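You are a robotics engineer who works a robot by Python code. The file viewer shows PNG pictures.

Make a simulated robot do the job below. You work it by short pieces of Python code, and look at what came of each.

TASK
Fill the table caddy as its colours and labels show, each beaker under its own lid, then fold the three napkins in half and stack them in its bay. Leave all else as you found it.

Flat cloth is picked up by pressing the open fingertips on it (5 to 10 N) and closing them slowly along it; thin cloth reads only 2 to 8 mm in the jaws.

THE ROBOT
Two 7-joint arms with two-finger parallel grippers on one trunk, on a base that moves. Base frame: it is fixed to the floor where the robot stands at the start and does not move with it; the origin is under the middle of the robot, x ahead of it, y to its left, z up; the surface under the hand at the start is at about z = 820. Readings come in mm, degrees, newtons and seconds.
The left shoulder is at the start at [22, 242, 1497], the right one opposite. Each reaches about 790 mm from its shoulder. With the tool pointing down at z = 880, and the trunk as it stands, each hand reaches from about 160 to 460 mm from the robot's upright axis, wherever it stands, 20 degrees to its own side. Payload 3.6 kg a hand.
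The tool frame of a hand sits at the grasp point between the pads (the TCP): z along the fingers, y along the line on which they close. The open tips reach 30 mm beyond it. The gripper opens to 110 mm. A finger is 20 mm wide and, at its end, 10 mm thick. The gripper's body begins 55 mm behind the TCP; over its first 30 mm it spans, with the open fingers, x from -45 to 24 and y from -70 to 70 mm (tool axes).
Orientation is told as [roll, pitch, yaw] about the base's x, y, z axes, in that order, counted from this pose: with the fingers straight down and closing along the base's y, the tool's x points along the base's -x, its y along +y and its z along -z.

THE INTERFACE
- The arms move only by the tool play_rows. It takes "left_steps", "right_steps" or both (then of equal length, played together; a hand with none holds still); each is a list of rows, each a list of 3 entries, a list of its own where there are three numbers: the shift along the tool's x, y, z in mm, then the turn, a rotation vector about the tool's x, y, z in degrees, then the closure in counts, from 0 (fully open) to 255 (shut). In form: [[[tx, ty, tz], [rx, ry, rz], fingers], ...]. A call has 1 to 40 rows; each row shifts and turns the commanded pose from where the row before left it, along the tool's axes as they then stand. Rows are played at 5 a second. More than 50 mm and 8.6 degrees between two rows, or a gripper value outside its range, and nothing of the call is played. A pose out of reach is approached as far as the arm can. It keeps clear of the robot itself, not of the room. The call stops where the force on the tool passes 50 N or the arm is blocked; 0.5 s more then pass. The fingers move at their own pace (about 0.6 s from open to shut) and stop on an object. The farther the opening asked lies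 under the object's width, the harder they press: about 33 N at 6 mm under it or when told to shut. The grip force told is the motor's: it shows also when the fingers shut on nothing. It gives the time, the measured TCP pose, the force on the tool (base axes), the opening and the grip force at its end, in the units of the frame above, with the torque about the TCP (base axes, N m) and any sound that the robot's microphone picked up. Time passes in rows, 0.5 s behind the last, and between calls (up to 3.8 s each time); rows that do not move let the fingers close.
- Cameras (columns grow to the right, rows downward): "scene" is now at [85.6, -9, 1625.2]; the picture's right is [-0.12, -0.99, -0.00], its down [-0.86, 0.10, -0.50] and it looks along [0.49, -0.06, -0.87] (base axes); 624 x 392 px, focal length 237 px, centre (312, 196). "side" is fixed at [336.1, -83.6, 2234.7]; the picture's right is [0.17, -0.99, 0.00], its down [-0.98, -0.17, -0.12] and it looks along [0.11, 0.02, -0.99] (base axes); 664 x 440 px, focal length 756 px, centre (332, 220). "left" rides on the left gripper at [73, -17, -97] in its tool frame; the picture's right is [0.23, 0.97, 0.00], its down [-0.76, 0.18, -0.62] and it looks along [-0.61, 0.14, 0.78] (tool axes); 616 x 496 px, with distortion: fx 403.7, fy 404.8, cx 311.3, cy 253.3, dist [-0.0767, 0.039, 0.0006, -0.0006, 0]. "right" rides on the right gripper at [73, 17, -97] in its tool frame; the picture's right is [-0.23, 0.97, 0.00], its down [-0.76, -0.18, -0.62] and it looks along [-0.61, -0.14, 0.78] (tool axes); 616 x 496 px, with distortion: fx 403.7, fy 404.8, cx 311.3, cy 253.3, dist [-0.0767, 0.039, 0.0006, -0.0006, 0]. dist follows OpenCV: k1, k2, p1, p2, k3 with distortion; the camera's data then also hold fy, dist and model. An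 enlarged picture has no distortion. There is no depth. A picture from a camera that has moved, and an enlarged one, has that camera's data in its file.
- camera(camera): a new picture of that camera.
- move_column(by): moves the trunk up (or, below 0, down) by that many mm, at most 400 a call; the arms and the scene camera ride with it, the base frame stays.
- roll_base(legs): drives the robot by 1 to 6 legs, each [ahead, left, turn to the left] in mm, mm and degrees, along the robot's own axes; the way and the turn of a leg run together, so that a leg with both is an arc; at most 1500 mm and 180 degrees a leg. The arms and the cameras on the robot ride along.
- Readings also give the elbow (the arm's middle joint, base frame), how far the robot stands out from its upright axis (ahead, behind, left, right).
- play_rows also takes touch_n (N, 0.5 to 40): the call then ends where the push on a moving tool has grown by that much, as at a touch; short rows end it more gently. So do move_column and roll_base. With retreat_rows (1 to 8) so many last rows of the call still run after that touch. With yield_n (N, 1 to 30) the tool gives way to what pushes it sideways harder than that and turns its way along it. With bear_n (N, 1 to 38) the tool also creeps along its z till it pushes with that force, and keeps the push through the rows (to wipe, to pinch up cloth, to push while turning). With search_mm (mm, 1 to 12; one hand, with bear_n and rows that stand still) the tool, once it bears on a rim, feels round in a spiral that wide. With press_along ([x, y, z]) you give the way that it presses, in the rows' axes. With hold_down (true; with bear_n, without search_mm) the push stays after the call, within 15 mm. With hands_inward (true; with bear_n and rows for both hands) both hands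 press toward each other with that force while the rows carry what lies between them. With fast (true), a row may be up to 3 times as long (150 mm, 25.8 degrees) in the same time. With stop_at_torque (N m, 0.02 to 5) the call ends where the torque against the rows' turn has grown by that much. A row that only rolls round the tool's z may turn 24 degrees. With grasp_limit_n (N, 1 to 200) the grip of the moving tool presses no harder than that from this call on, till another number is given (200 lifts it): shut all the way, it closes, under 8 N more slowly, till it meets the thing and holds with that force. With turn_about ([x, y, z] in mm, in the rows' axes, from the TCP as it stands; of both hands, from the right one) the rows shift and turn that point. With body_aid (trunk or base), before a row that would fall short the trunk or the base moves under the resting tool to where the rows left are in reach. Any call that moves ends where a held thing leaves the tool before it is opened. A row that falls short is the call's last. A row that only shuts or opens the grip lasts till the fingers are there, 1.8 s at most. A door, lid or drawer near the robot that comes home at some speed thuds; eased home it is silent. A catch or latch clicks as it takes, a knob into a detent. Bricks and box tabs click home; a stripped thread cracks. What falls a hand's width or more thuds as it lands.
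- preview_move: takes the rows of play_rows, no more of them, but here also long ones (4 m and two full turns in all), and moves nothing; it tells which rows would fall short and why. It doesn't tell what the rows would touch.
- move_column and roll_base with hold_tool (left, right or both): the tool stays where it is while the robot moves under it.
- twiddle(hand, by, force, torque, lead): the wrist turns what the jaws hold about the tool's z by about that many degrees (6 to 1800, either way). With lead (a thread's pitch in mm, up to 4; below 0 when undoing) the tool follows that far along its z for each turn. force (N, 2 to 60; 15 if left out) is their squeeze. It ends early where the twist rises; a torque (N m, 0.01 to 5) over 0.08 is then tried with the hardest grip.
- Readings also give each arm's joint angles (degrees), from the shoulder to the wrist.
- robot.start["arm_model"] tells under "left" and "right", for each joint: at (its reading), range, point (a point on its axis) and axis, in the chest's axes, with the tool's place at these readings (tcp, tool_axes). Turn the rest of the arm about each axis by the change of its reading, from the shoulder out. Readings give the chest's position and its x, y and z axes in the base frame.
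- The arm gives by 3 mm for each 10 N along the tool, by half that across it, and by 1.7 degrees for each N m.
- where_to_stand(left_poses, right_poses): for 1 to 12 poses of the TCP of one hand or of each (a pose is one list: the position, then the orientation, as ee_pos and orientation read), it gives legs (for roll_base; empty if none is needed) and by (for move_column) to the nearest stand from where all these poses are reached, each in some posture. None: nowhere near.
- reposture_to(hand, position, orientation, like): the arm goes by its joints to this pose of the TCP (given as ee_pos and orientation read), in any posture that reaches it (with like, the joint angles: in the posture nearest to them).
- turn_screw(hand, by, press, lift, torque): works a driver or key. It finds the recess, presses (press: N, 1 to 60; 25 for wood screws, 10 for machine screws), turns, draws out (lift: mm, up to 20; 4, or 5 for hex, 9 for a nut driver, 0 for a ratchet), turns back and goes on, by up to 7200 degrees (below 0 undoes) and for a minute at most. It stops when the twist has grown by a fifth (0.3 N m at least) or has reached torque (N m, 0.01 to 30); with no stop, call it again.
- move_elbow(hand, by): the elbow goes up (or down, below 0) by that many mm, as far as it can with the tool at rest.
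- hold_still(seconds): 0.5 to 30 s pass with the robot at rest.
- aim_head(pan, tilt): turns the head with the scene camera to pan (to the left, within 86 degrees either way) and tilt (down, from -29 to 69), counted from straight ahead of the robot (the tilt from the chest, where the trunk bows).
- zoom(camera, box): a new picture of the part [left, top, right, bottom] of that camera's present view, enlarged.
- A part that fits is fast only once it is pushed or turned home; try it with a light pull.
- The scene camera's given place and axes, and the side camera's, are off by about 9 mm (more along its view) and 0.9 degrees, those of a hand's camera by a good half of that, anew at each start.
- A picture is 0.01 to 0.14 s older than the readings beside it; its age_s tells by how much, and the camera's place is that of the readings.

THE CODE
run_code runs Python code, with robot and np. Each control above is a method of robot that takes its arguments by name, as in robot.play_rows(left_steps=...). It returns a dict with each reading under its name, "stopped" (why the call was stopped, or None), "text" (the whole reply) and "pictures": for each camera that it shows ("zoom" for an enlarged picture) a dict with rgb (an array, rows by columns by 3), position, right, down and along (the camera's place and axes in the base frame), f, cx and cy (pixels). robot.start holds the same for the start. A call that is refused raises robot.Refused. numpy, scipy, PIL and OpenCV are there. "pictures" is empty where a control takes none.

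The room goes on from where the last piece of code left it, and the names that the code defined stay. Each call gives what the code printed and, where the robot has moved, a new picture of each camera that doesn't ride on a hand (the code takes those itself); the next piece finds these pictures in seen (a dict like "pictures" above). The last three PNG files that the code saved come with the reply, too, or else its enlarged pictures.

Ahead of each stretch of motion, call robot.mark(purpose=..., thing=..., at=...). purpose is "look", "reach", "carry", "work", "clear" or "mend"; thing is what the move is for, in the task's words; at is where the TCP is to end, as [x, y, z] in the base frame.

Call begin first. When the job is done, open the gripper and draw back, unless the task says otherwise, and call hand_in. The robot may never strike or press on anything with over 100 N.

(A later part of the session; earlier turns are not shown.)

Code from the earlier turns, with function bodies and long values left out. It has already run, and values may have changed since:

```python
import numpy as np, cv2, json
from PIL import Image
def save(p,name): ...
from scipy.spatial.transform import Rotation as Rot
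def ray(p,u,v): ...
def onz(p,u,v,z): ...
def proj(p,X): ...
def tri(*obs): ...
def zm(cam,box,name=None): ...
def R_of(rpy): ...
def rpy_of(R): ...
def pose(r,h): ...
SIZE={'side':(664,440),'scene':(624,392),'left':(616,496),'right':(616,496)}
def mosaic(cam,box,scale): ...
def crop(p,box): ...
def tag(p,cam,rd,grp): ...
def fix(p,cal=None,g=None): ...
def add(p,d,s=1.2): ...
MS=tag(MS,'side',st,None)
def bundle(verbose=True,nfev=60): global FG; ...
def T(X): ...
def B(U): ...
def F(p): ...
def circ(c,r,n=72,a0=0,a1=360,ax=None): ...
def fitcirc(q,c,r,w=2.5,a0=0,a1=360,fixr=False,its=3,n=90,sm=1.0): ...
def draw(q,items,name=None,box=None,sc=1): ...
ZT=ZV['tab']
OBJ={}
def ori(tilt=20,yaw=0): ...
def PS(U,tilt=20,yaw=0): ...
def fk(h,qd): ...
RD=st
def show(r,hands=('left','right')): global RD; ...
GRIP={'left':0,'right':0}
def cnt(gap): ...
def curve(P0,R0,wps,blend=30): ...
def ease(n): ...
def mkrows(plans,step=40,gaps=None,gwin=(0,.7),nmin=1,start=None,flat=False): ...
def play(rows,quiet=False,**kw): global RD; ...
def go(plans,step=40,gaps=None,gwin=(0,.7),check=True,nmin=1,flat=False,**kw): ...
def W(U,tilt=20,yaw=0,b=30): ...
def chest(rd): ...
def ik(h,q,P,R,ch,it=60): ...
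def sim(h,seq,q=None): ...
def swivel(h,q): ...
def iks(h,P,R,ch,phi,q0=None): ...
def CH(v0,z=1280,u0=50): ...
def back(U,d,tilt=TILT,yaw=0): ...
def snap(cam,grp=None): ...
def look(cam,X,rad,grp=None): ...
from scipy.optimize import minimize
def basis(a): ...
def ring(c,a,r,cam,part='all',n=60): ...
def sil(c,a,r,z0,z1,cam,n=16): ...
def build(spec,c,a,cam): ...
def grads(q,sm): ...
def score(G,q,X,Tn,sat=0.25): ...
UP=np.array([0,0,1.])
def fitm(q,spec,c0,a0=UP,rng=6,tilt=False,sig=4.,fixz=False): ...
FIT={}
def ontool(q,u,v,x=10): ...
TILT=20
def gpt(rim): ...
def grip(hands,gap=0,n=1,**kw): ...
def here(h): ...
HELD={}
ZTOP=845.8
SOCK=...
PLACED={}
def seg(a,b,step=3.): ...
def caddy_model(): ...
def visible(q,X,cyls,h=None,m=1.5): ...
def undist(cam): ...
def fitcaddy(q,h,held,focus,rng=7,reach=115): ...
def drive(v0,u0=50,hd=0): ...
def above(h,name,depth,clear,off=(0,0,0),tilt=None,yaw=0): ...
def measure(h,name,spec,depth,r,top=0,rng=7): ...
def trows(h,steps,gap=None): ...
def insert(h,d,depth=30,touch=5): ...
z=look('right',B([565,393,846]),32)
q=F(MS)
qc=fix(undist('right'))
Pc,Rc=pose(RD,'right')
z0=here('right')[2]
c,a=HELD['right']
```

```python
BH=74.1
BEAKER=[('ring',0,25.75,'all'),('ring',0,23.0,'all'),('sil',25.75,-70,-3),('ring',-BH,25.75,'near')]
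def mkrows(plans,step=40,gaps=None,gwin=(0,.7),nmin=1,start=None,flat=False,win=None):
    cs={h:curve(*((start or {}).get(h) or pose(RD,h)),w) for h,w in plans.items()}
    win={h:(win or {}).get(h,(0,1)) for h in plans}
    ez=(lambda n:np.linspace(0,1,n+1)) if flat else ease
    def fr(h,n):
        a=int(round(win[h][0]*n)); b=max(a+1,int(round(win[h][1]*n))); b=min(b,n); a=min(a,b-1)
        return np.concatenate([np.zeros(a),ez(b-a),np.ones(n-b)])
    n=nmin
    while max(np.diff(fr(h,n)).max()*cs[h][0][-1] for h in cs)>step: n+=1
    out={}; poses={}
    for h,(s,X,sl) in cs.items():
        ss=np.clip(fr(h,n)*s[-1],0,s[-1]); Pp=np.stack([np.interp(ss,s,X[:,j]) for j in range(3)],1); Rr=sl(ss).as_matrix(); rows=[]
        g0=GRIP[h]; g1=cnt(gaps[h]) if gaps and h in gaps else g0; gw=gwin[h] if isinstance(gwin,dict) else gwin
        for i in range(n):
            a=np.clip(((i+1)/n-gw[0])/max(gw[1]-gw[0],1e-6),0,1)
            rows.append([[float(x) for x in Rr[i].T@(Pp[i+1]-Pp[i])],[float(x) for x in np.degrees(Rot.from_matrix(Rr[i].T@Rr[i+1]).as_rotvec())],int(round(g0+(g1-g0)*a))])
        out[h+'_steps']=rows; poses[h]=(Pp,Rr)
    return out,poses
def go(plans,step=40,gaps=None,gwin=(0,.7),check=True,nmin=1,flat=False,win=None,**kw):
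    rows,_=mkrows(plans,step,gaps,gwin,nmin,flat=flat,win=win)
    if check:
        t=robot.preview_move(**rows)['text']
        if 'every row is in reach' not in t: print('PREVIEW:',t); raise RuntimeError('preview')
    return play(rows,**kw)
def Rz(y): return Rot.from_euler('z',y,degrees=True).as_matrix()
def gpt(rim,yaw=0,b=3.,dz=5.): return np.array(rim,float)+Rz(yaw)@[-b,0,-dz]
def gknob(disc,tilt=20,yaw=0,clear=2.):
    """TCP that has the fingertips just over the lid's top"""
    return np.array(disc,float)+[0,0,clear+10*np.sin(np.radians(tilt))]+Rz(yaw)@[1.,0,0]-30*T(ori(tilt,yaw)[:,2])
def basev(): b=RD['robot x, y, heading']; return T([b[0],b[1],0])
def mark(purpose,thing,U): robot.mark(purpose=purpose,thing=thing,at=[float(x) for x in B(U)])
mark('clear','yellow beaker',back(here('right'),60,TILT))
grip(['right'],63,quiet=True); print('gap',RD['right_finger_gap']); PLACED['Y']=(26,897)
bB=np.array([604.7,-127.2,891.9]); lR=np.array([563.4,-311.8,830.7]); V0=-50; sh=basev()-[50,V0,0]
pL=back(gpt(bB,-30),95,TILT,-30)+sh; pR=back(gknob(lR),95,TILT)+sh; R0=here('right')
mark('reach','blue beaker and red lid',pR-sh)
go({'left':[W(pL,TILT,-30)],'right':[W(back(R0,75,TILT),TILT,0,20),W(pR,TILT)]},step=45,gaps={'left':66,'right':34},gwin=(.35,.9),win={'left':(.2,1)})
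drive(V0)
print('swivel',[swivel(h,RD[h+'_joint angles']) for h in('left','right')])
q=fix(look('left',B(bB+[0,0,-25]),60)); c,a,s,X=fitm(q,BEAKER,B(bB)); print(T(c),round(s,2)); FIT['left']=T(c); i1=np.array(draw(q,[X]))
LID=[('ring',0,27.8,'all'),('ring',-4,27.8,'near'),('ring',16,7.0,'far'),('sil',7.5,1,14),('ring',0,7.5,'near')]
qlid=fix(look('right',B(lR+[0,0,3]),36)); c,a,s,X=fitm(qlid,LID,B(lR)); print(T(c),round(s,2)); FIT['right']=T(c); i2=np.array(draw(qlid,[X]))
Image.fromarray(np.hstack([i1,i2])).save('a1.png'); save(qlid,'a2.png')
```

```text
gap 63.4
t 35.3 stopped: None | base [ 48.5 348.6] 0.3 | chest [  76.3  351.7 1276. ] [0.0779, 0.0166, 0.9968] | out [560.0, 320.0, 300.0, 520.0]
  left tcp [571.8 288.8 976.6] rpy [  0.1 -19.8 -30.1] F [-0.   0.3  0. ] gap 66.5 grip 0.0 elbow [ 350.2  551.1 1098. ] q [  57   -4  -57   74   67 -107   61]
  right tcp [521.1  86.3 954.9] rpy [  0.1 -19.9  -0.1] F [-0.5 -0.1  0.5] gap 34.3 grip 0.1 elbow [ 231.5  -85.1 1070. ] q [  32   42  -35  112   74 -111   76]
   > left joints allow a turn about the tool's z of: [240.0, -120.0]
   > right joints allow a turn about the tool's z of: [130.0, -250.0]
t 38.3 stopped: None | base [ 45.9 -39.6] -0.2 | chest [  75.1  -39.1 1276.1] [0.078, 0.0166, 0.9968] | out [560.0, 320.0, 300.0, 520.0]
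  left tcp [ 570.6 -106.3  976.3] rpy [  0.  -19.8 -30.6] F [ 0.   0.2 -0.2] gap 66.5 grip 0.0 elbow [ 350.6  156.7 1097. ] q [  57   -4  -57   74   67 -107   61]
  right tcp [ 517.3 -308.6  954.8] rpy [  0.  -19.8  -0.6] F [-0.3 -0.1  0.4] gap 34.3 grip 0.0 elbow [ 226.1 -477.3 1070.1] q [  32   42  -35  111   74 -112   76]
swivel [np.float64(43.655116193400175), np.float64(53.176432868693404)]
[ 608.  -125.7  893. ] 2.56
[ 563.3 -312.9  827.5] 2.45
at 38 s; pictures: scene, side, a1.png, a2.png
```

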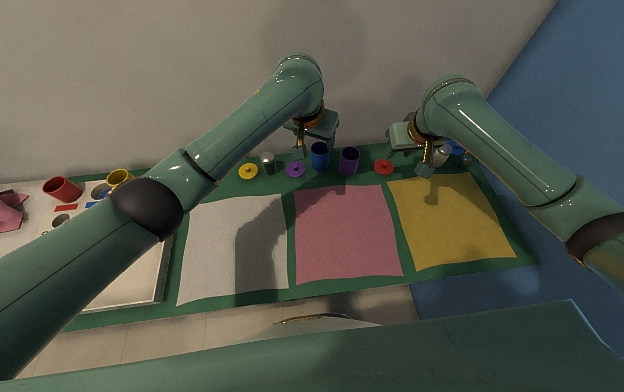

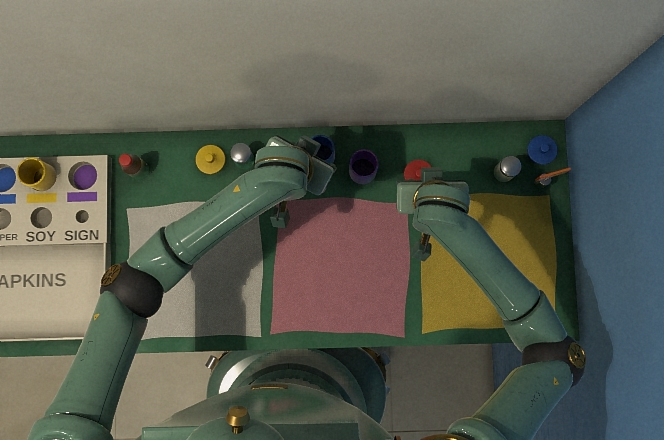

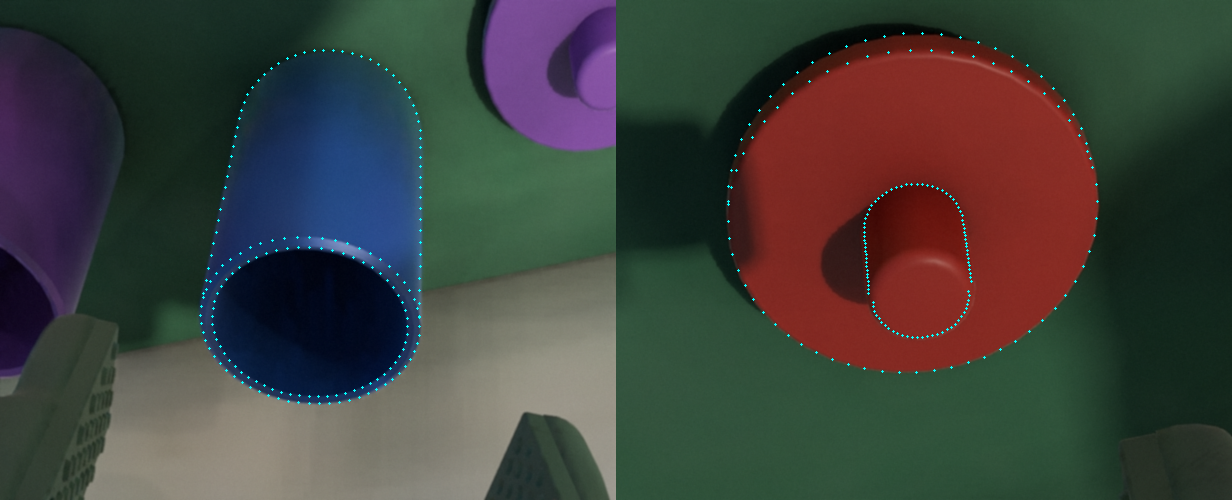

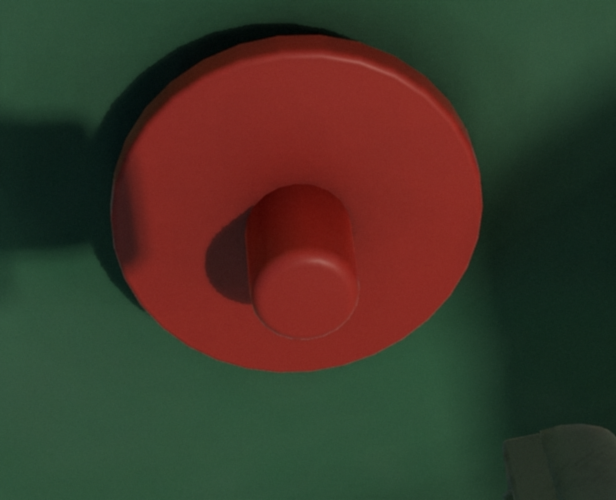

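```python
LID=[('ring',-.4,27.6,'far'),('ring',-.3,27.2,(-60,60)),('ring',-4.2,27.7,'near'),('ring',16,7.0,'far'),('sil',7.5,1,14),('ring',0,7.5,'near')]
c,a,s,X=fitm(qlid,LID,B(FIT['right']),rng=2.1); print(T(c),s); FIT['right']=T(c)
tL=gpt(FIT['left'],-30); tR=gknob(FIT['right'],clear=2.5)
mark('reach','blue beaker and red lid',tL)
go({'left':[W(back(tL,50,TILT,-30),TILT,-30,15),W(tL,TILT,-30)],'right':[W(back(tR,50,TILT),TILT,0,15),W(tR,TILT)]},step=22)
def check(h,spec,U,rad,dz=0,rng=2.8,tilt=False):
    q=fix(look(h,B(np.array(U)+[0,0,dz]),rad)); c,a,s,X=fitm(q,spec,B(U),rng=rng,tilt=tilt); P,R=pose(RD,h)
    HELD[h]=(R.T@(c-P),R.T@a); print(h,T(c),'score %.2f'%s,'in tool',HELD[h][0],'lean',np.degrees(T(a)[:2])); return np.array(draw(q,[X]))
def duo(a,b,name='a1.png'): Image.fromarray(np.hstack([a,b])).save(name)
duo(check('left',BEAKER,FIT['left'],65,-25),check('right',LID,FIT['right'],36,3))
```

```text
[ 562.6 -312.8  828.5] 2.3645552543719566
t 40.6 stopped: None | base [ 45.9 -39.3] -0.2 | chest [  75.3  -39.9 1276. ] [0.0782, 0.0158, 0.9968] | out [600.0, 320.0, 300.0, 480.0]
  left tcp [ 605.3 -124.4  888.8] rpy [  0.2 -20.1 -30.1] F [-0.3  0.3  0.3] gap 66.5 grip 0.1 elbow [ 344.7  109.7 1106.9] q [ 58 -12 -60  44  55 -80  43]
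  right tcp [ 553.4 -313.2  863. ] rpy [  0.  -20.1  -0.1] F [-0.3 -0.3  0.4] gap 34.3 grip 0.1 elbow [ 229.8 -445.3 1045.1] q [ 30  35 -37  92  59 -91  59]
   > left joints allow a turn about the tool's z of: [220.0, -140.0]
   > right joints allow a turn about the tool's z of: [150.0, -240.0]
left [ 608.5 -127.   893.2] score 2.68 in tool [-5.3 -0.6 -2.8] lean [0. 0.]
right [ 562.1 -312.6  828.5] score 2.43 in tool [ 3.6  0.5 35.5] lean [0. 0.]
at 41 s; pictures: scene, side, a1.png
```

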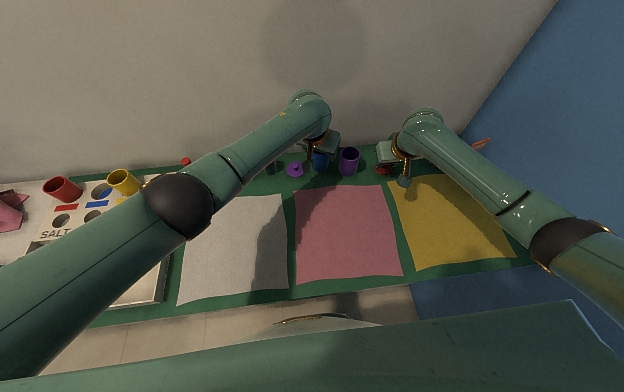

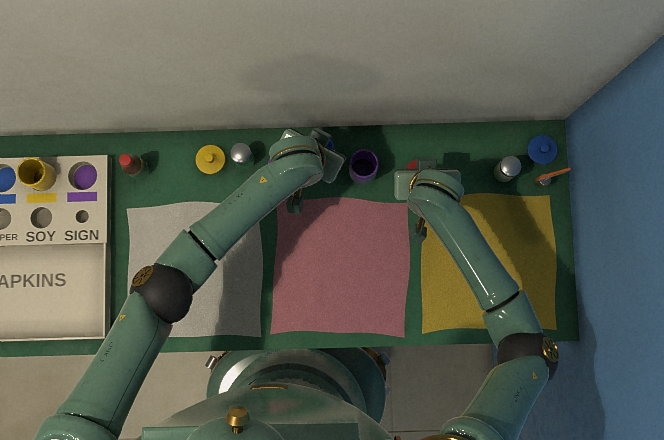

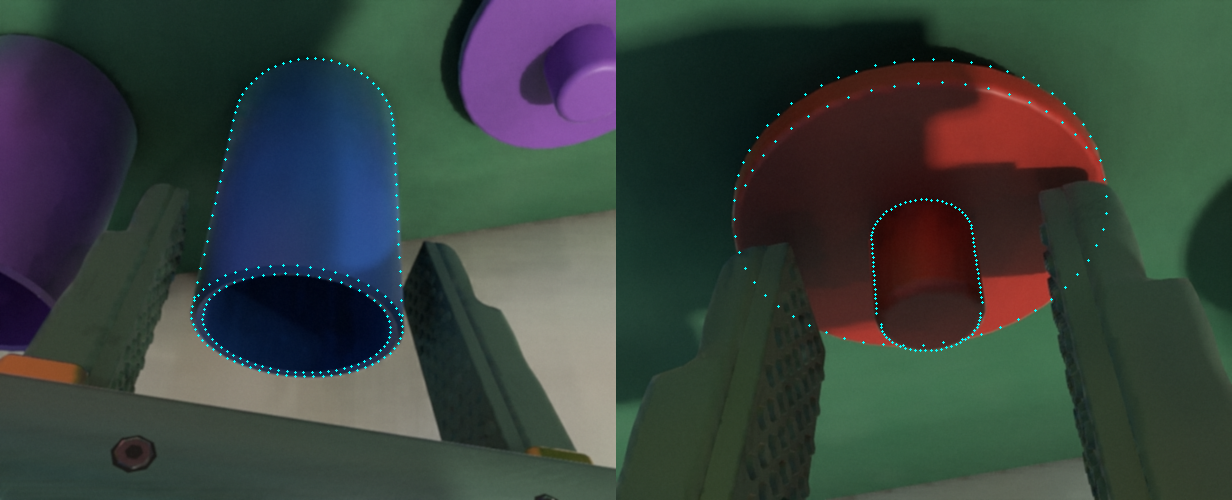

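```python
r=grip(['left','right'],0,grasp_limit_n=25)
assert 45<r['left_finger_gap']<56 and 9<r['right_finger_gap']<18
V0=460; sh=np.array([50,V0,0])-basev(); L0,R0=here('left'),here('right')
mark('carry','blue beaker and red lid',[573,474,1000])
go({'left':[W(L0+[-5,3,100],TILT,-25,35),W(np.array([573,474,1000])-sh,TILT)],'right':[W(R0+[-3,0,100],TILT,0,50),W(np.array([560,280,985])-sh,TILT)]},step=40)
drive(V0)
def held(h,spec,rad,dz):
    P,R=pose(RD,h); return check(h,spec,T(P+R@HELD[h][0]),rad,dz,2.1,True)
duo(held('left',BEAKER,65,-25),held('right',LID,36,3),'a2.png')
t=above('left','B',BH,10,(0,0,2.5))
mark('carry','blue beaker',t)
go({'left':[W(t+[0,0,30],TILT,0,15),W(t,TILT)]},step=30)
d=measure('left','B',BEAKER,BH,26)
```

```text
t 41.9 stopped: None | base [ 45.9 -39.3] -0.2 | chest [  75.1  -39.9 1276. ] [0.078, 0.0158, 0.9968] | out [590.0, 320.0, 310.0, 480.0]
  left tcp [ 605.5 -124.7  888.7] rpy [  0.2 -19.9 -30.1] F [-1.1  0.5  1.5] gap 51.2 grip 22.7 elbow [ 344.2  108.1 1109. ] q [ 58 -12 -60  44  55 -80  43]
  right tcp [ 552.8 -313.3  863.7] rpy [  0.  -20.2  -0.1] F [ 0.6 -0.6  1.5] gap 14.3 grip 24.6 elbow [ 229.8 -445.3 1045.1] q [ 30  35 -37  92  59 -91  59]
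   > left joints allow a turn about the tool's z of: [220.0, -140.0]
   > right joints allow a turn about the tool's z of: [150.0, -240.0]
t 44.0 stopped: None | base [ 45.9 -39.3] -0.2 | chest [  75.4  -40.2 1276.4] [0.0781, 0.0155, 0.9968] | out [540.0, 320.0, 310.0, 440.0]
  left tcp [569.2 -25.2 999.1] rpy [ -0.4 -20.    0.1] F [-0.3  0.2 -0.5] gap 51.2 grip 22.4 elbow [ 338.2  191.  1077. ] q [  52    2  -49   87   69 -129   97]
  right tcp [ 556.6 -219.6  984.4] rpy [  0.  -20.1  -0.2] F [ 0.  -0.4  0.3] gap 14.3 grip 24.5 elbow [ 292.9 -407.6 1069. ] q [  44   27  -42  104   76 -123   87]
   > left joints allow a turn about the tool's z of: [270.0, -90.0]
   > right joints allow a turn about the tool's z of: [120.0, -260.0]
t 47.2 stopped: None | base [ 47.9 466.8] -0.3 | chest [  79.3  466.4 1276.5] [0.078, 0.0154, 0.9968] | out [540.0, 320.0, 310.0, 440.0]
  left tcp [572.8 481.8 999.3] rpy [ -0.4 -20.    0.1] F [-0.1  0.2 -0.2] gap 51.2 grip 22.5 elbow [ 342.1  698.7 1077.2] q [  52    2  -49   87   69 -129   97]
  right tcp [560.7 287.1 984.5] rpy [  0.  -20.1  -0.1] F [-0.  -0.2  0.3] gap 14.3 grip 24.7 elbow [ 296.7   99.5 1069. ] q [  44   27  -42  104   76 -123   87]
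left [ 577.8  481.9 1004. ] score 2.90 in tool [-6.3  0.  -2.8] lean [0.4 0.6]
right [571.2 287.4 948.1] score 2.35 in tool [ 2.6  0.3 37.8] lean [-0.5 -0.5]
t 48.5 stopped: None | base [ 47.9 466.5] -0.3 | chest [  79.3  466.6 1276.5] [0.0779, 0.0159, 0.9968] | out [540.0, 320.0, 310.0, 440.0]
  left tcp [571.7 474.8 927.9] rpy [  0.1 -20.   -0.1] F [-0.3  0.3 -0.1] gap 51.2 grip 22.5 elbow [ 327.6  697.8 1059.9] q [  48    2  -54   80   57 -112   89]
   > left joints allow a turn about the tool's z of: [270.0, -100.0]
left B held score 2.93 in tool [-6.  -0.3 -2.8] | caddy score 2.93 n 98 socket [579.4 472.1 846.8] rot [ 1.3 -0.   0.9] | foot->socket [  3.4  -2.3 -11.8] lean vs caddy [0.3 1.4]
at 48 s; pictures: scene, side, a2.png, a1.png
```

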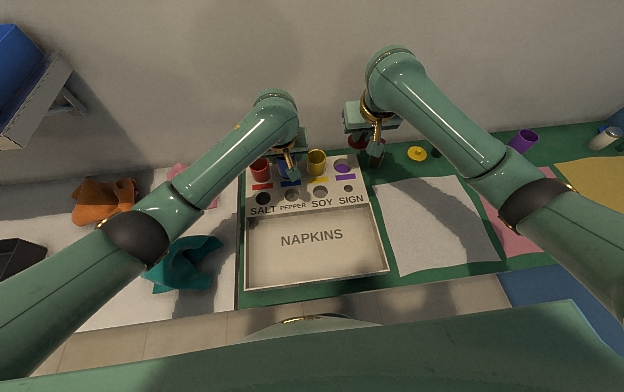

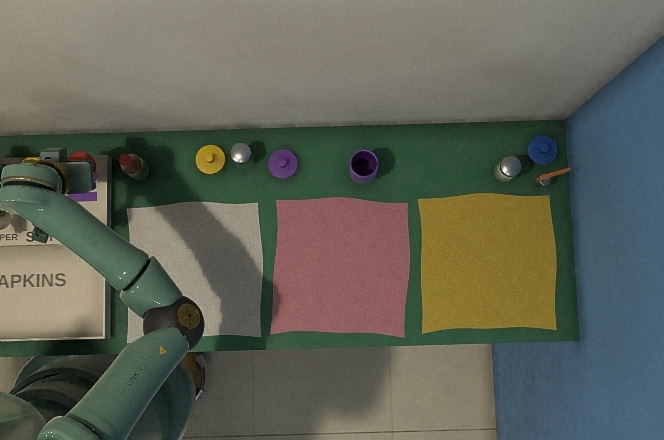

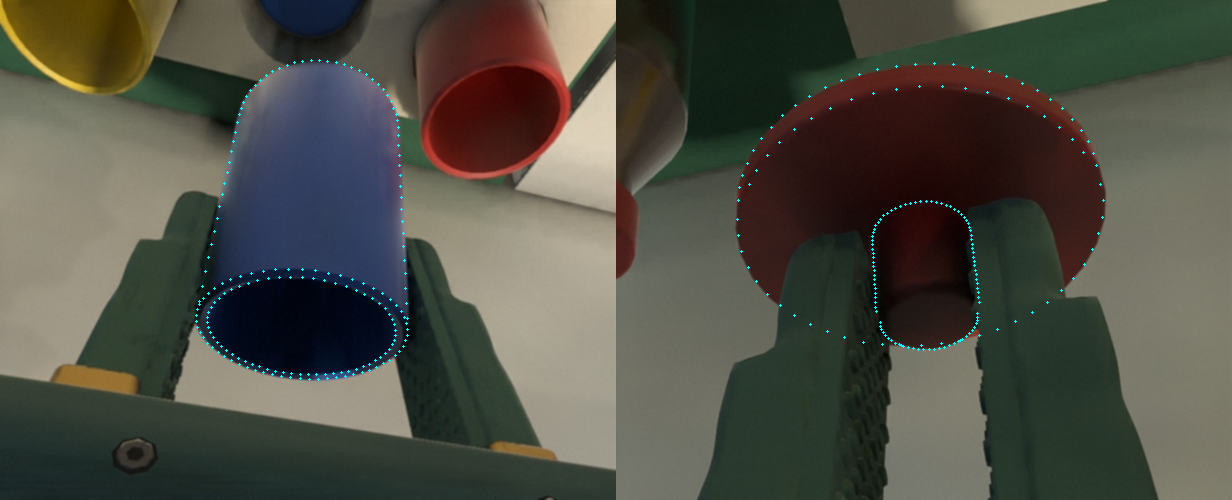

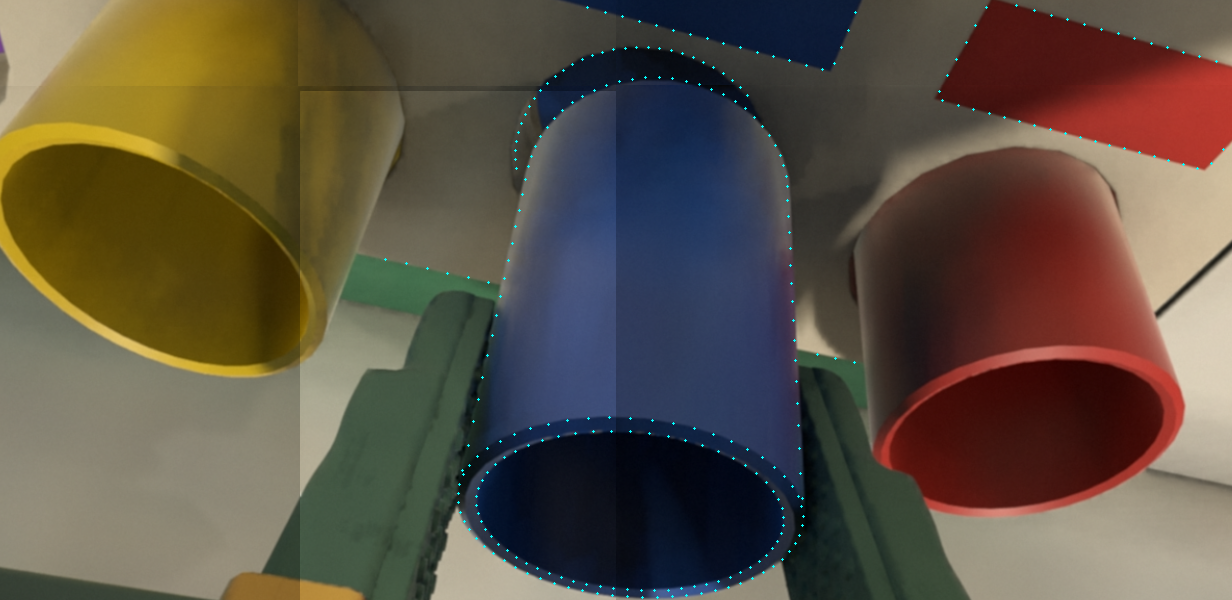

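```python
def caddy_model():
    o=[]
    for n,(u,v,r) in SOCK.items():
        t=np.linspace(0,2*np.pi,int(r*4),endpoint=False)
        o.append((np.stack([u+r*np.cos(t),v+r*np.sin(t),0*t+ZTOP],1),np.stack([-np.sin(t),np.cos(t),0*t],1)))
    for v in(321.6,398.,474.4,550.8):
        c=[[545.8,v+28,ZTOP],[545.8,v-28,ZTOP],[527.8,v-28,ZTOP],[527.8,v+28,ZTOP]]
        o+=[seg(c[i],c[(i+1)%4],2) for i in range(4)]
    o+=[seg([615,275.7,ZTOP],[615,596.7,ZTOP],2.5),seg([615,275.7,ZTOP],[451,275.7,ZTOP],3),seg([615,596.7,ZTOP],[451,596.7,ZTOP],3),seg([450.5,282,ZTOP],[450.5,590,ZTOP],4)]
    return B(np.vstack([x[0] for x in o])),B(np.vstack([x[1] for x in o]))
def visible(q,X,cyls,h=None,m=1.0):
    cam=np.array(q['position']); t=np.linspace(.005,.97,110)[None,:,None]; S_=X[:,None]+t*(cam-X)[:,None]; hid=np.zeros(len(X),bool)
    for c,a,r,z0,z1 in cyls:
        d=S_-c; z=d@a; hid|=((z>z0-m)&(z<z1+m)&(np.linalg.norm(d-z[...,None]*a,axis=2)<r+m)).any(1)
    if h:
        P,R=pose(RD,h); d=(S_-P)@R; g=RD[h+'_finger_gap']/2; m=1.5
        hid|=((np.abs(d[...,0])<10+m)&(np.abs(d[...,1])>g-m)&(np.abs(d[...,1])<g+np.where(d[...,2]>5,11,16)+m)&(d[...,2]<30+m)&(d[...,2]>-60)).any(1)
    return ~hid
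def mosaic(cam,box,scale):
    """virtual undistorted picture of box at the given enlargement; tiles are blended"""
    base=robot.camera(camera=cam)['pictures'][cam]
    W_,H_=SIZE[cam]; tw,th=W_/scale,H_/scale; l,t,r,b=box
    f=base['f']*scale; cx=(base['cx']-l)*scale; cy=(base['cy']-t)*scale
    sz=(int((r-l)*scale),int((b-t)*scale)); acc=np.zeros((sz[1],sz[0],3),np.float32); wt=np.zeros((sz[1],sz[0]),np.float32)
    nx=max(1,int(np.ceil((r-l-tw)/(tw*.8)))+1); ny=max(1,int(np.ceil((b-t-th)/(th*.8)))+1)
    for y0 in np.linspace(t,max(t,b-th),ny):
        for x0 in np.linspace(l,max(l,r-tw),nx):
            x0_=min(max(x0,0),W_-tw); y0_=min(max(y0,0),H_-th)
            z=robot.zoom(camera=cam,box=[float(x0_),float(y0_),float(x0_+tw),float(y0_+th)])['pictures']['zoom']
            s=f/z['f']; M=np.array([[s,0,cx-s*z['cx']+.5*s-.5],[0,s,cy-s*z['cy']+.5*s-.5]]); hh,ww=z['rgb'].shape[:2]
            w0=(np.minimum(np.arange(hh)+1,hh-np.arange(hh))[:,None]*np.minimum(np.arange(ww)+1,ww-np.arange(ww))[None]).astype(np.float32)
            m=cv2.warpAffine(w0,M,sz); acc+=cv2.warpAffine(z['rgb'],M,sz,borderMode=cv2.BORDER_REPLICATE)*m[...,None]; wt+=m
    out=(acc/np.maximum(wt,1e-3)[...,None]).clip(0,255).astype(np.uint8)
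    return dict(rgb=out,position=np.array(z['position']),right=np.array(z['right']),down=np.array(z['down']),along=np.array(z['along']),f=f,cx=cx,cy=cy,cam=cam)
def measure(h,name,spec,depth,r,top=0,rng=7):
    global QM
    q=QM=fix(undist(h)); P,R=pose(RD,h); c,a=HELD[h]
    c,a,s,X=fitm(q,spec,P+R@c,R@a,rng=2.1,tilt=True); HELD[h]=(R.T@(c-P),R.T@a)
    cs,n,s2,Y,rot=fitcaddy(q,h,[(c,a,r,-depth,top)],name,rng,reach=150)
    foot=c-depth*a; d=T(cs-foot)
    print(h,name,'held score %.2f'%s,'in tool',HELD[h][0],'| caddy score %.2f'%s2,'n',len(Y),'socket',T(cs),'rot',rot,'| foot->socket',d,'lean vs caddy',np.degrees(T(a-n)[:2]))
    draw(q,[X,Y],'a1.png'); return d
PLACED['R']=PLACED['Y']=(25.3,897)
d=measure('left','B',BEAKER,BH,26)
for n in 'RY':
    c,a,s,X=fitm(QM,BEAKER[:2]+[('sil',25.75,-45,-3)],B([SOCK[n][0]+2,SOCK[n][1]-2,898]),rng=4); print(n,T(c),s)
```

```text
left B held score 2.96 in tool [-6.  -0.3 -2.8] | caddy score 2.83 n 250 socket [578.6 471.4 848.1] rot [0.7 0.8 0.7] | foot->socket [  2.6  -3.1 -10.4] lean vs caddy [-0.5  0.8]
R [576.9 546.6 900.5] 2.6762205015942753
Y [580.7 394.3 897.8] 2.4245054669148485
at 48 s; pictures: a1.png
```

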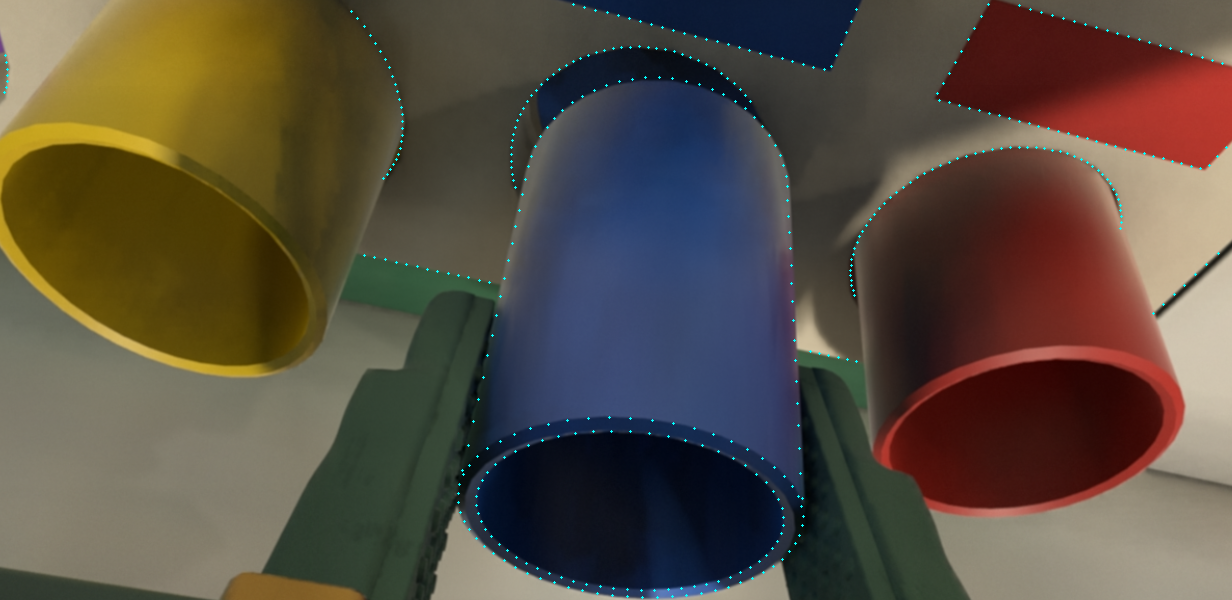

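```python
mark('carry','blue beaker',here('left')+d+[0,0,-23])
s=insert('left',d+[0,-.2,0],depth=28,touch=6)
print('torque',T(RD['left_torque'])*1000)
save(snap('left'),'a1.png')
```

```text
t 51.2 stopped: stopped in row 10 (left hand): the force on the tool changed by as much as was asked; the commanded pose now lies on the row's line, as far along as the tool got | base [ 47.9 466.5] -0.3 | chest [  79.1  466.7 1276.4] [0.0778, 0.0158, 0.9968] | out [540.0, 320.0, 310.0, 440.0]
  left tcp [574.4 471.3 894.8] rpy [  0.2 -20.   -0.1] F [-0.2  0.1 -0.2] gap 51.2 grip 22.8 elbow [ 323.3  692.5 1056. ] q [  47    2  -56   74   52 -104   86]
   > left joints allow a turn about the tool's z of: [270.0, -100.0]
   > stopped in row 10 (left hand): the force on the tool changed by as much as was asked; the commanded pose now lies on the row's line, as far along as the tool got
sunk below the rim by 22.7 side shift [ 0.2 -0.3]
torque [-11.8  -7.7  10. ]
at 51 s; pictures: scene, side, a1.png
```

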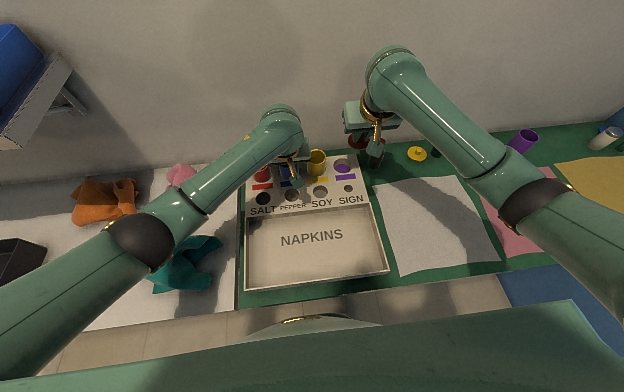

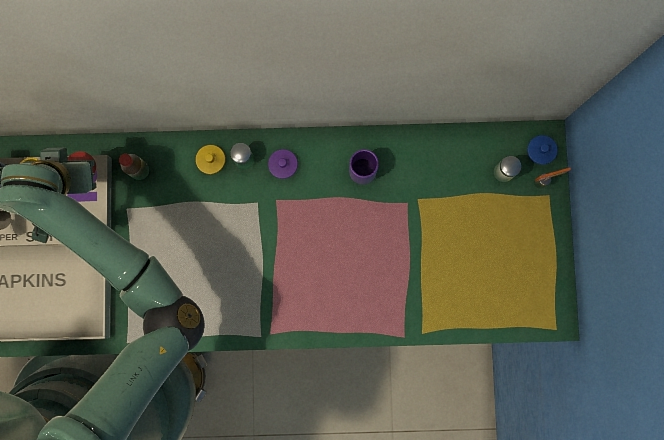

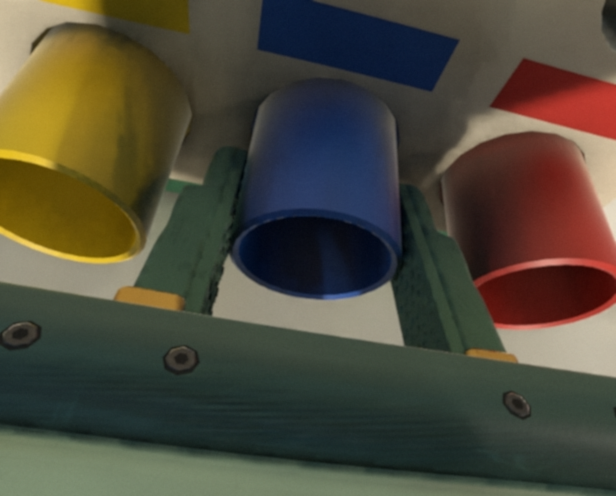

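```python
def fitm(q,spec,c0,a0=UP,rng=6,tilt=False,sig=4.,fixz=False,cyls=(),h=None,tw=.002):
    cam=np.array(q['position']); c0=np.array(c0,float); d=c0-cam; dist=np.linalg.norm(d); d/=dist
    r1=np.cross(d,UP); r1/=np.linalg.norm(r1); r2=np.cross(d,r1); A=np.stack([r1,r2,d],1)
    if fixz: A=np.stack([r1,np.cross(UP,r1),0*UP],1)
    pxmm=q['f']/dist; X0,T0=build(spec,c0,a0,cam); cand=[]
    vis=lambda X:(visible(q,X,cyls,h) if (h or len(cyls)) else np.ones(len(X),bool))
    k=vis(X0); G=grads(q,max(1.5,.55*pxmm))
    for z in([0] if fixz else np.linspace(-rng*.7,rng*.7,3)):
        for x in np.arange(-rng,rng+.01,.7):
            for y in np.arange(-rng,rng+.01,.7):
                cand.append((score(G,q,X0[k]+A@[x,y,z],T0[k]),x,y,z))
    cand.sort(reverse=True); G2=grads(q,max(1.2,.25*pxmm)); best=None; seeds=[]
    for cd in cand:
        if all(np.hypot(cd[1]-s[0],cd[2]-s[1])>1.3 for s in seeds): seeds.append(cd[1:])
        if len(seeds)==3: break
    k=vis(X0+A@np.array(seeds[0])); e1,e2,_=basis(a0)
    def mk(x): return c0+A@x[:3],(a0+np.radians(x[3])*e1+np.radians(x[4])*e2 if tilt else a0)
    for s in seeds:
        x=np.array(list(s)+([0,0] if tilt else []),float)
        for GG in(G,G2):
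            def f(x):
                X,Tn=build(spec,*mk(x),cam); return -score(GG,q,X[k],Tn[k])+.002*(x[2]/sig)**2+(tw*(x[3]**2+x[4]**2) if tilt else 0)
            o=minimize(f,x,method='Nelder-Mead',options=dict(initial_simplex=np.vstack([x,x+np.diag([.5,.5,1.5,1,1][:len(x)])]),xatol=.02,fatol=1e-4,maxfev=600)); x=o.x
        if best is None or o.fun<best[0]: best=(o.fun,x)
    c,a=mk(best[1]); a=a/np.linalg.norm(a)
    return c,a,-best[0],build(spec,c,a,cam)[0][k]
mark('clear','blue beaker',[520,740,975])
grip(['left'],60,quiet=True); print('gap',RD['left_finger_gap']); PLACED['B']=(25.3,897)
L0=here('left'); ZRIM=897.
HELD['right']=(np.array([3.2,.4,36.3]),HELD['right'][1])
def overrim(h,name,up,off=(0,0,0),tilt=None,yaw=0):
    R=ori(TILT if tilt is None else tilt,yaw); return np.array([*SOCK[name][:2],ZRIM+up])+off-T(R@HELD[h][0])
t=overrim('right','R',22,(-1.5,-5,0))
mark('carry','red lid',t)
go({'left':[W(back(L0,70,TILT),TILT,0,25),W([535,720,970],TILT)],'right':[W([t[0],t[1]-30,980],TILT,0,25),W(t,TILT)]},step=42,win={'right':(.25,1)},gaps={'left':56},gwin=(.4,.9))
RIM=[('ring',0,25.75,'all'),('ring',0,23.0,'all'),('sil',25.75,-46,-3)]
def measure_lid(h,name,off=(0,0,0),rng=6):
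    global QM
    P,R=pose(RD,h); c,a=HELD[h]; q=QM=fix(undist(h))
    ql=fix(look(h,P+R@c,36)); c,a,s,X=fitm(ql,LID,P+R@c,UP,rng=2.1,tilt=True,h=h,tw=.01); HELD[h]=(R.T@(c-P),R.T@a)
    occ=[(c,a,27.8,-4.5,0),(c,a,22,-14,0),(c,a,7.5,0,17)]
    cs,n,s3,Y,rot=fitcaddy(q,h,occ,name,7,reach=150)
    cb,ab,s2,Z=fitm(q,RIM,cs+[0,0,51.2],n,rng=2.8,cyls=occ,h=h,tilt=True,tw=.02)
    d=T(cb-c)
    print(h,'lid %.2f'%s,'in tool',HELD[h][0],'lean',np.degrees(T(a)[:2]),'| socket %.2f'%s3,T(cs),rot,'| rim %.2f'%s2,T(cb),'lean',np.degrees(T(ab)[:2]),'| lid top->rim',d)
    draw(q,[X,Y,Z],'a1.png'); save(fix(look(h,(c+cb)/2,40)),'a2.png'); return d
d=measure_lid('right','R')
```

```text
gap 60.2
t 54.9 stopped: None | base [ 47.9 466.5] -0.3 | chest [  79.3  467.  1276.5] [0.0778, 0.0161, 0.9968] | out [540.0, 320.0, 500.0, 300.0]
  left tcp [534.7 721.6 969.5] rpy [  0.  -20.2  -0.2] F [-0.2  0.2  0. ] gap 57.1 grip 0.1 elbow [ 246.5  887.1 1064. ] q [  34   38  -33  111   76 -117   77]
  right tcp [566.  546.3 954.8] rpy [ -0.1 -20.4   0. ] F [-0.2 -0.5  0.3] gap 14.3 grip 24.7 elbow [ 341.   306.7 1096. ] q [  55  -11  -59   67   57 -112   94]
   > left joints allow a turn about the tool's z of: [250.0, -130.0]
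   > right joints allow a turn about the tool's z of: [90.0, -270.0]
right lid 2.66 in tool [ 3.3  0.2 37.2] lean [ 0.6 -0.1] | socket 2.54 [574.8 544.7 846.4] [-0.1  0.3  0.1] | rim 2.63 [573.  544.4 899.1] lean [0.4 0.1] | lid top->rim [ -2.9  -2.  -19.7]
at 55 s; pictures: scene, side, a1.png, a2.png
```

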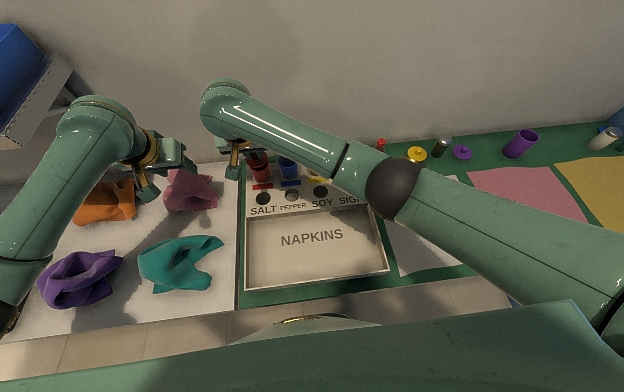

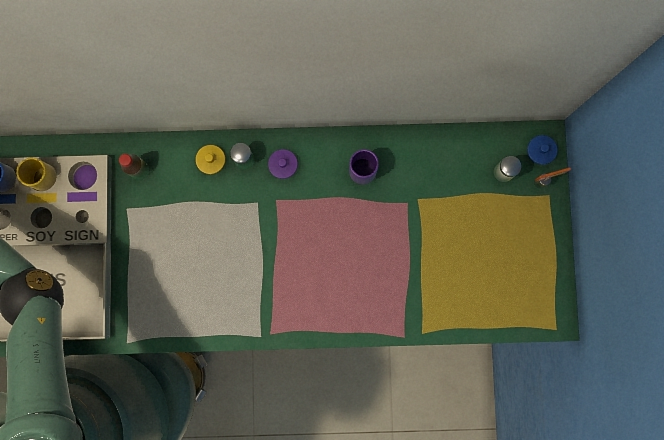

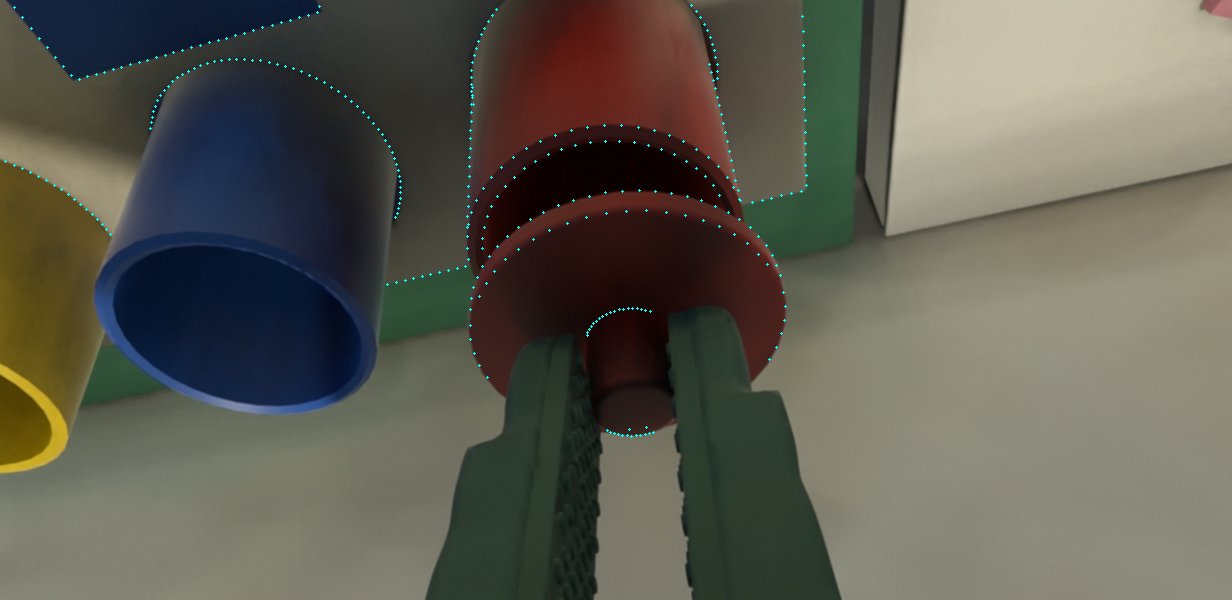

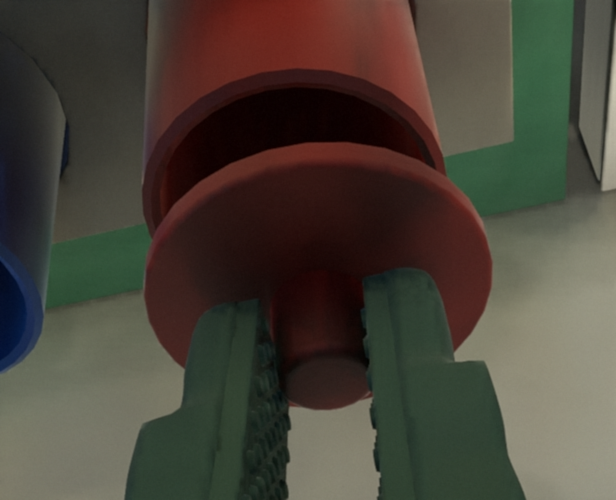

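```python
def setlid(h,d,touch=6,extra=4):
    p0=here(h); lat=np.array([d[0],d[1],0]); n=int(np.ceil(np.linalg.norm(lat)/4.5)); drop=-d[2]-4.5
    steps=[lat/n]*n+[[0,0,-2.5]]*2; rest=drop-5+extra; m=int(np.ceil(rest/3.5)); steps+=[[0,0,-rest/m]]*m
    play({h+'_steps':trows(h,steps)},touch_n=touch)
    print('lid top over rim %.1f'%(-d[2]-(p0[2]-here(h)[2])),'side shift',here(h)[:2]-p0[:2]-lat[:2],'torque',T(RD[h+'_torque'])*1000)
mark('work','red lid',here('right')+[-1.8,-2,-16])
setlid('right',np.array([-1.8,-2.0,-20.7]))
P,R=pose(RD,'right'); save(fix(look('right',P+R@HELD['right'][0],40)),'a1.png')
```

```text
t 57.4 stopped: stopped in row 8 (right hand): the force on the tool changed by as much as was asked; the commanded pose now lies on the row's line, as far along as the tool got | base [ 47.9 466.5] -0.3 | chest [  79.1  466.9 1276.5] [0.0777, 0.016, 0.9968] | out [540.0, 320.0, 500.0, 300.0]
  right tcp [563.8 544.4 937.6] rpy [ -0.2 -20.4   0.1] F [-0.6 -0.4  2. ] gap 14.3 grip 24.4 elbow [ 337.4  304.3 1090. ] q [  54  -10  -60   66   55 -109   93]
   > right joints allow a turn about the tool's z of: [90.0, -270.0]
   > stopped in row 8 (right hand): the force on the tool changed by as much as was asked; the commanded pose now lies on the row's line, as far along as the tool got
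lid top over rim 3.5 side shift [-0.3  0.1] torque [11.8  7.7 20. ]
at 57 s; pictures: scene, side, a1.png
```

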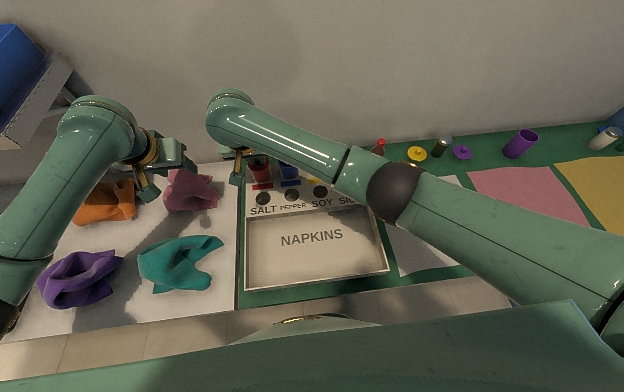

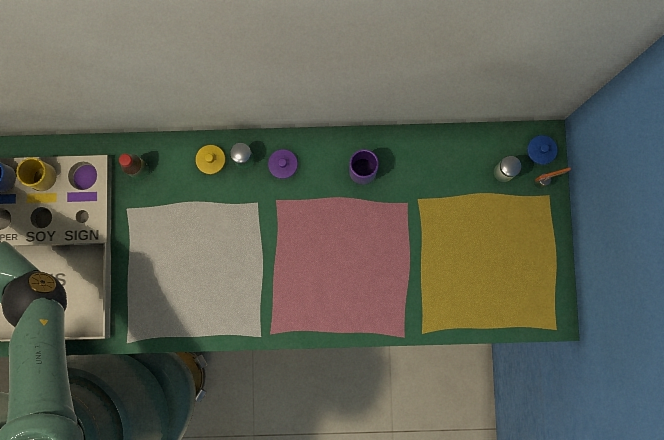

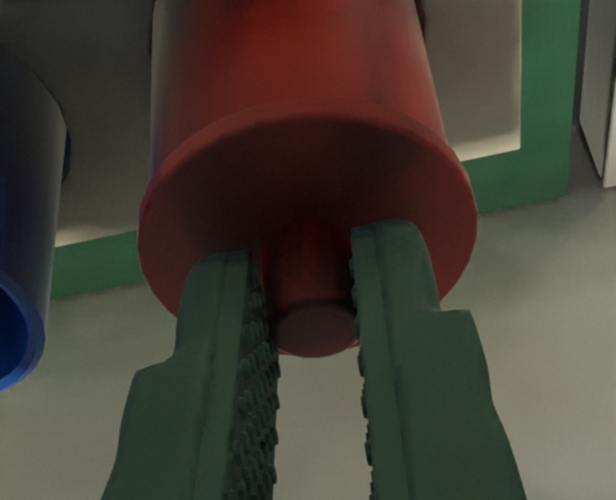

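```python
z0=here('right')[2]
r=play({'right_steps':trows('right',[[0,0,-1.5]]*6)},touch_n=14)
print('went',z0-here('right')[2]); print([l for l in r['text'].split('\n') if 'sound' in l.lower() or 'click' in l.lower()])
P,R=pose(RD,'right'); ql=fix(look('right',P+R@HELD['right'][0],40)); c,a,s,X=fitm(ql,LID,P+R@HELD['right'][0],UP,rng=2.1,tilt=True,h='right',tw=.01); print(T(c),R.T@(c-P),np.degrees(T(a)[:2]))
save(ql,'a1.png')
```

```text
t 59.1 stopped: stopped in row 6 (right hand): the force on the tool changed by as much as was asked; the commanded pose now lies on the row's line, as far along as the tool got | base [ 47.9 466.5] -0.2 | chest [  78.9  466.9 1276.4] [0.0775, 0.0159, 0.9969] | out [540.0, 320.0, 500.0, 300.0]
  right tcp [563.9 544.3 937.7] rpy [  0.  -20.2   0.1] F [0.1 0.2 2.2] gap 14.3 grip 24.8 elbow [ 337.5  305.3 1088.8] q [  54  -10  -60   66   55 -109   93]
   > right joints allow a turn about the tool's z of: [90.0, -270.0]
   > stopped in row 6 (right hand): the force on the tool changed by as much as was asked; the commanded pose now lies on the row's line, as far along as the tool got
went -0.10000000000002274
[]
[573.8 544.8 901.5] [ 3.3  0.5 37.4] [ 0.9 -0.2]
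at 59 s; pictures: scene, side, a1.png
```

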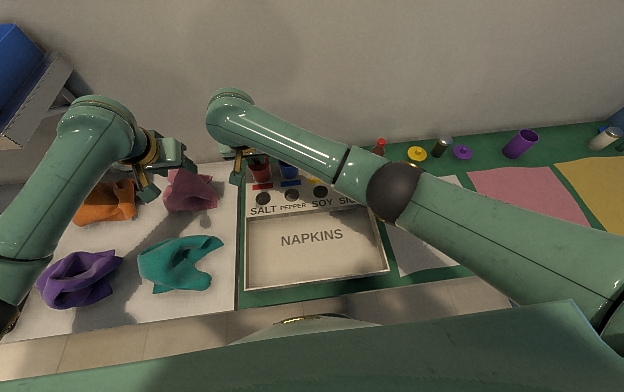

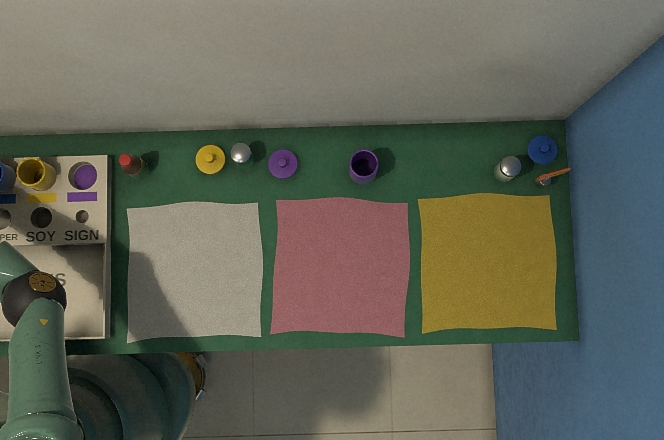

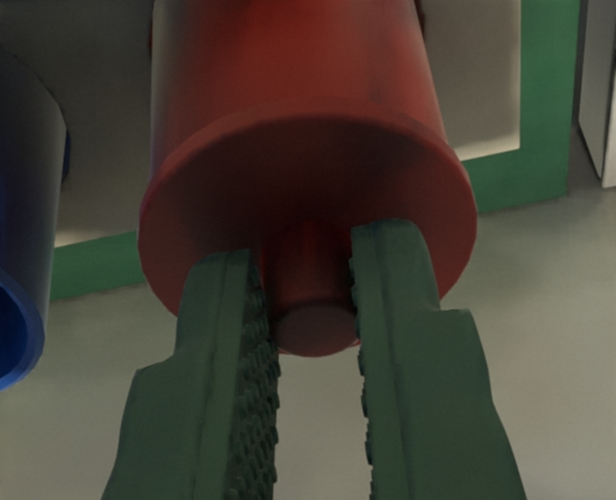

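```python
mark('clear','red lid',back(here('right'),50,TILT))
grip(['right'],30,quiet=True); print('gap',RD['right_finger_gap']); PLACED['R']=(25.3,901)
bP=np.array([575.1,-206.1,891.9]); pep=np.array([602.6,18.8,887.]); V0=80; sh=basev()-[50,V0,0]
pL=back(gpt(pep,-25,3,2),95,TILT,-25)+sh; pR=back(gpt(bP),95,TILT)+sh; R0=here('right')
mark('reach','pepper and purple beaker',pR-sh)
go({'left':[W(pL,TILT,-25)],'right':[W(back(R0,45,TILT),TILT,0,20),W(pR,TILT)]},step=48,gaps={'left':54,'right':66},gwin=(.35,.9),win={'left':(.1,1)})
drive(V0)
print('swivel',[swivel(h,RD[h+'_joint angles']) for h in('left','right')])
q=fix(look('right',B(bP+[0,0,-25]),60)); c,a,s,X=fitm(q,BEAKER,B(bP)); print(T(c),round(s,2)); FIT['right']=T(c); i2=np.array(draw(q,[X]))
qp=fix(look('left',B(pep+[0,0,-25]),50))
duo(np.array(draw(qp,[circ(B(pep+[3,0,1]),18.6,30)[0],circ(B([pep[0]+3,pep[1],ZT+1]),18.6,30)[0]])),i2)
duo(look('scene',B(pep+[0,0,-35]),55)['rgb'],look('scene',B([563.6,-473.6,850]),55)['rgb'],'a2.png')
```

```text
gap 30.3
t 62.5 stopped: None | base [ 47.9 466.5] -0.3 | chest [  79.2  466.7 1276.8] [0.0777, 0.0158, 0.9968] | out [550.0, 320.0, 300.0, 520.0]
  left tcp [567.6 419.6 973.9] rpy [  0.1 -20.1 -25.1] F [-0.1  0.1  0.2] gap 54.2 grip 0.1 elbow [ 343.1  674.1 1080.9] q [  53   -2  -54   79   64 -112   67]
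  right tcp [537.7 179.7 976.2] rpy [ -0.1 -19.7   0.2] F [-0.4 -0.1  0.4] gap 66.1 grip 0.1 elbow [ 239.1   28.7 1076.2] q [  34   42  -31  109   78 -115   73]
   > left joints allow a turn about the tool's z of: [240.0, -110.0]
   > right joints allow a turn about the tool's z of: [140.0, -250.0]
t 65.5 stopped: None | base [53.2 72.8] -0.9 | chest [  78.7   75.1 1276.9] [0.0777, 0.0152, 0.9969] | out [550.0, 320.0, 310.0, 520.0]
  left tcp [566.8  21.7 974. ] rpy [  0.1 -20.1 -25.8] F [-0.1  0.1  0.3] gap 54.2 grip 0.1 elbow [ 346.5  279.  1082. ] q [  53   -2  -54   79   64 -112   67]
  right tcp [ 533.5 -217.6  975.8] rpy [ -0.1 -19.7  -0.6] F [-0.3 -0.1  0.2] gap 66.1 grip 0.1 elbow [ 233.3 -365.3 1076. ] q [  34   41  -31  109   78 -115   73]
swivel [np.float64(40.10589864416448), np.float64(51.12891616956511)]
[ 574.5 -207.7  890.6] 2.58
at 66 s; pictures: scene, side, a1.png, a2.png
```

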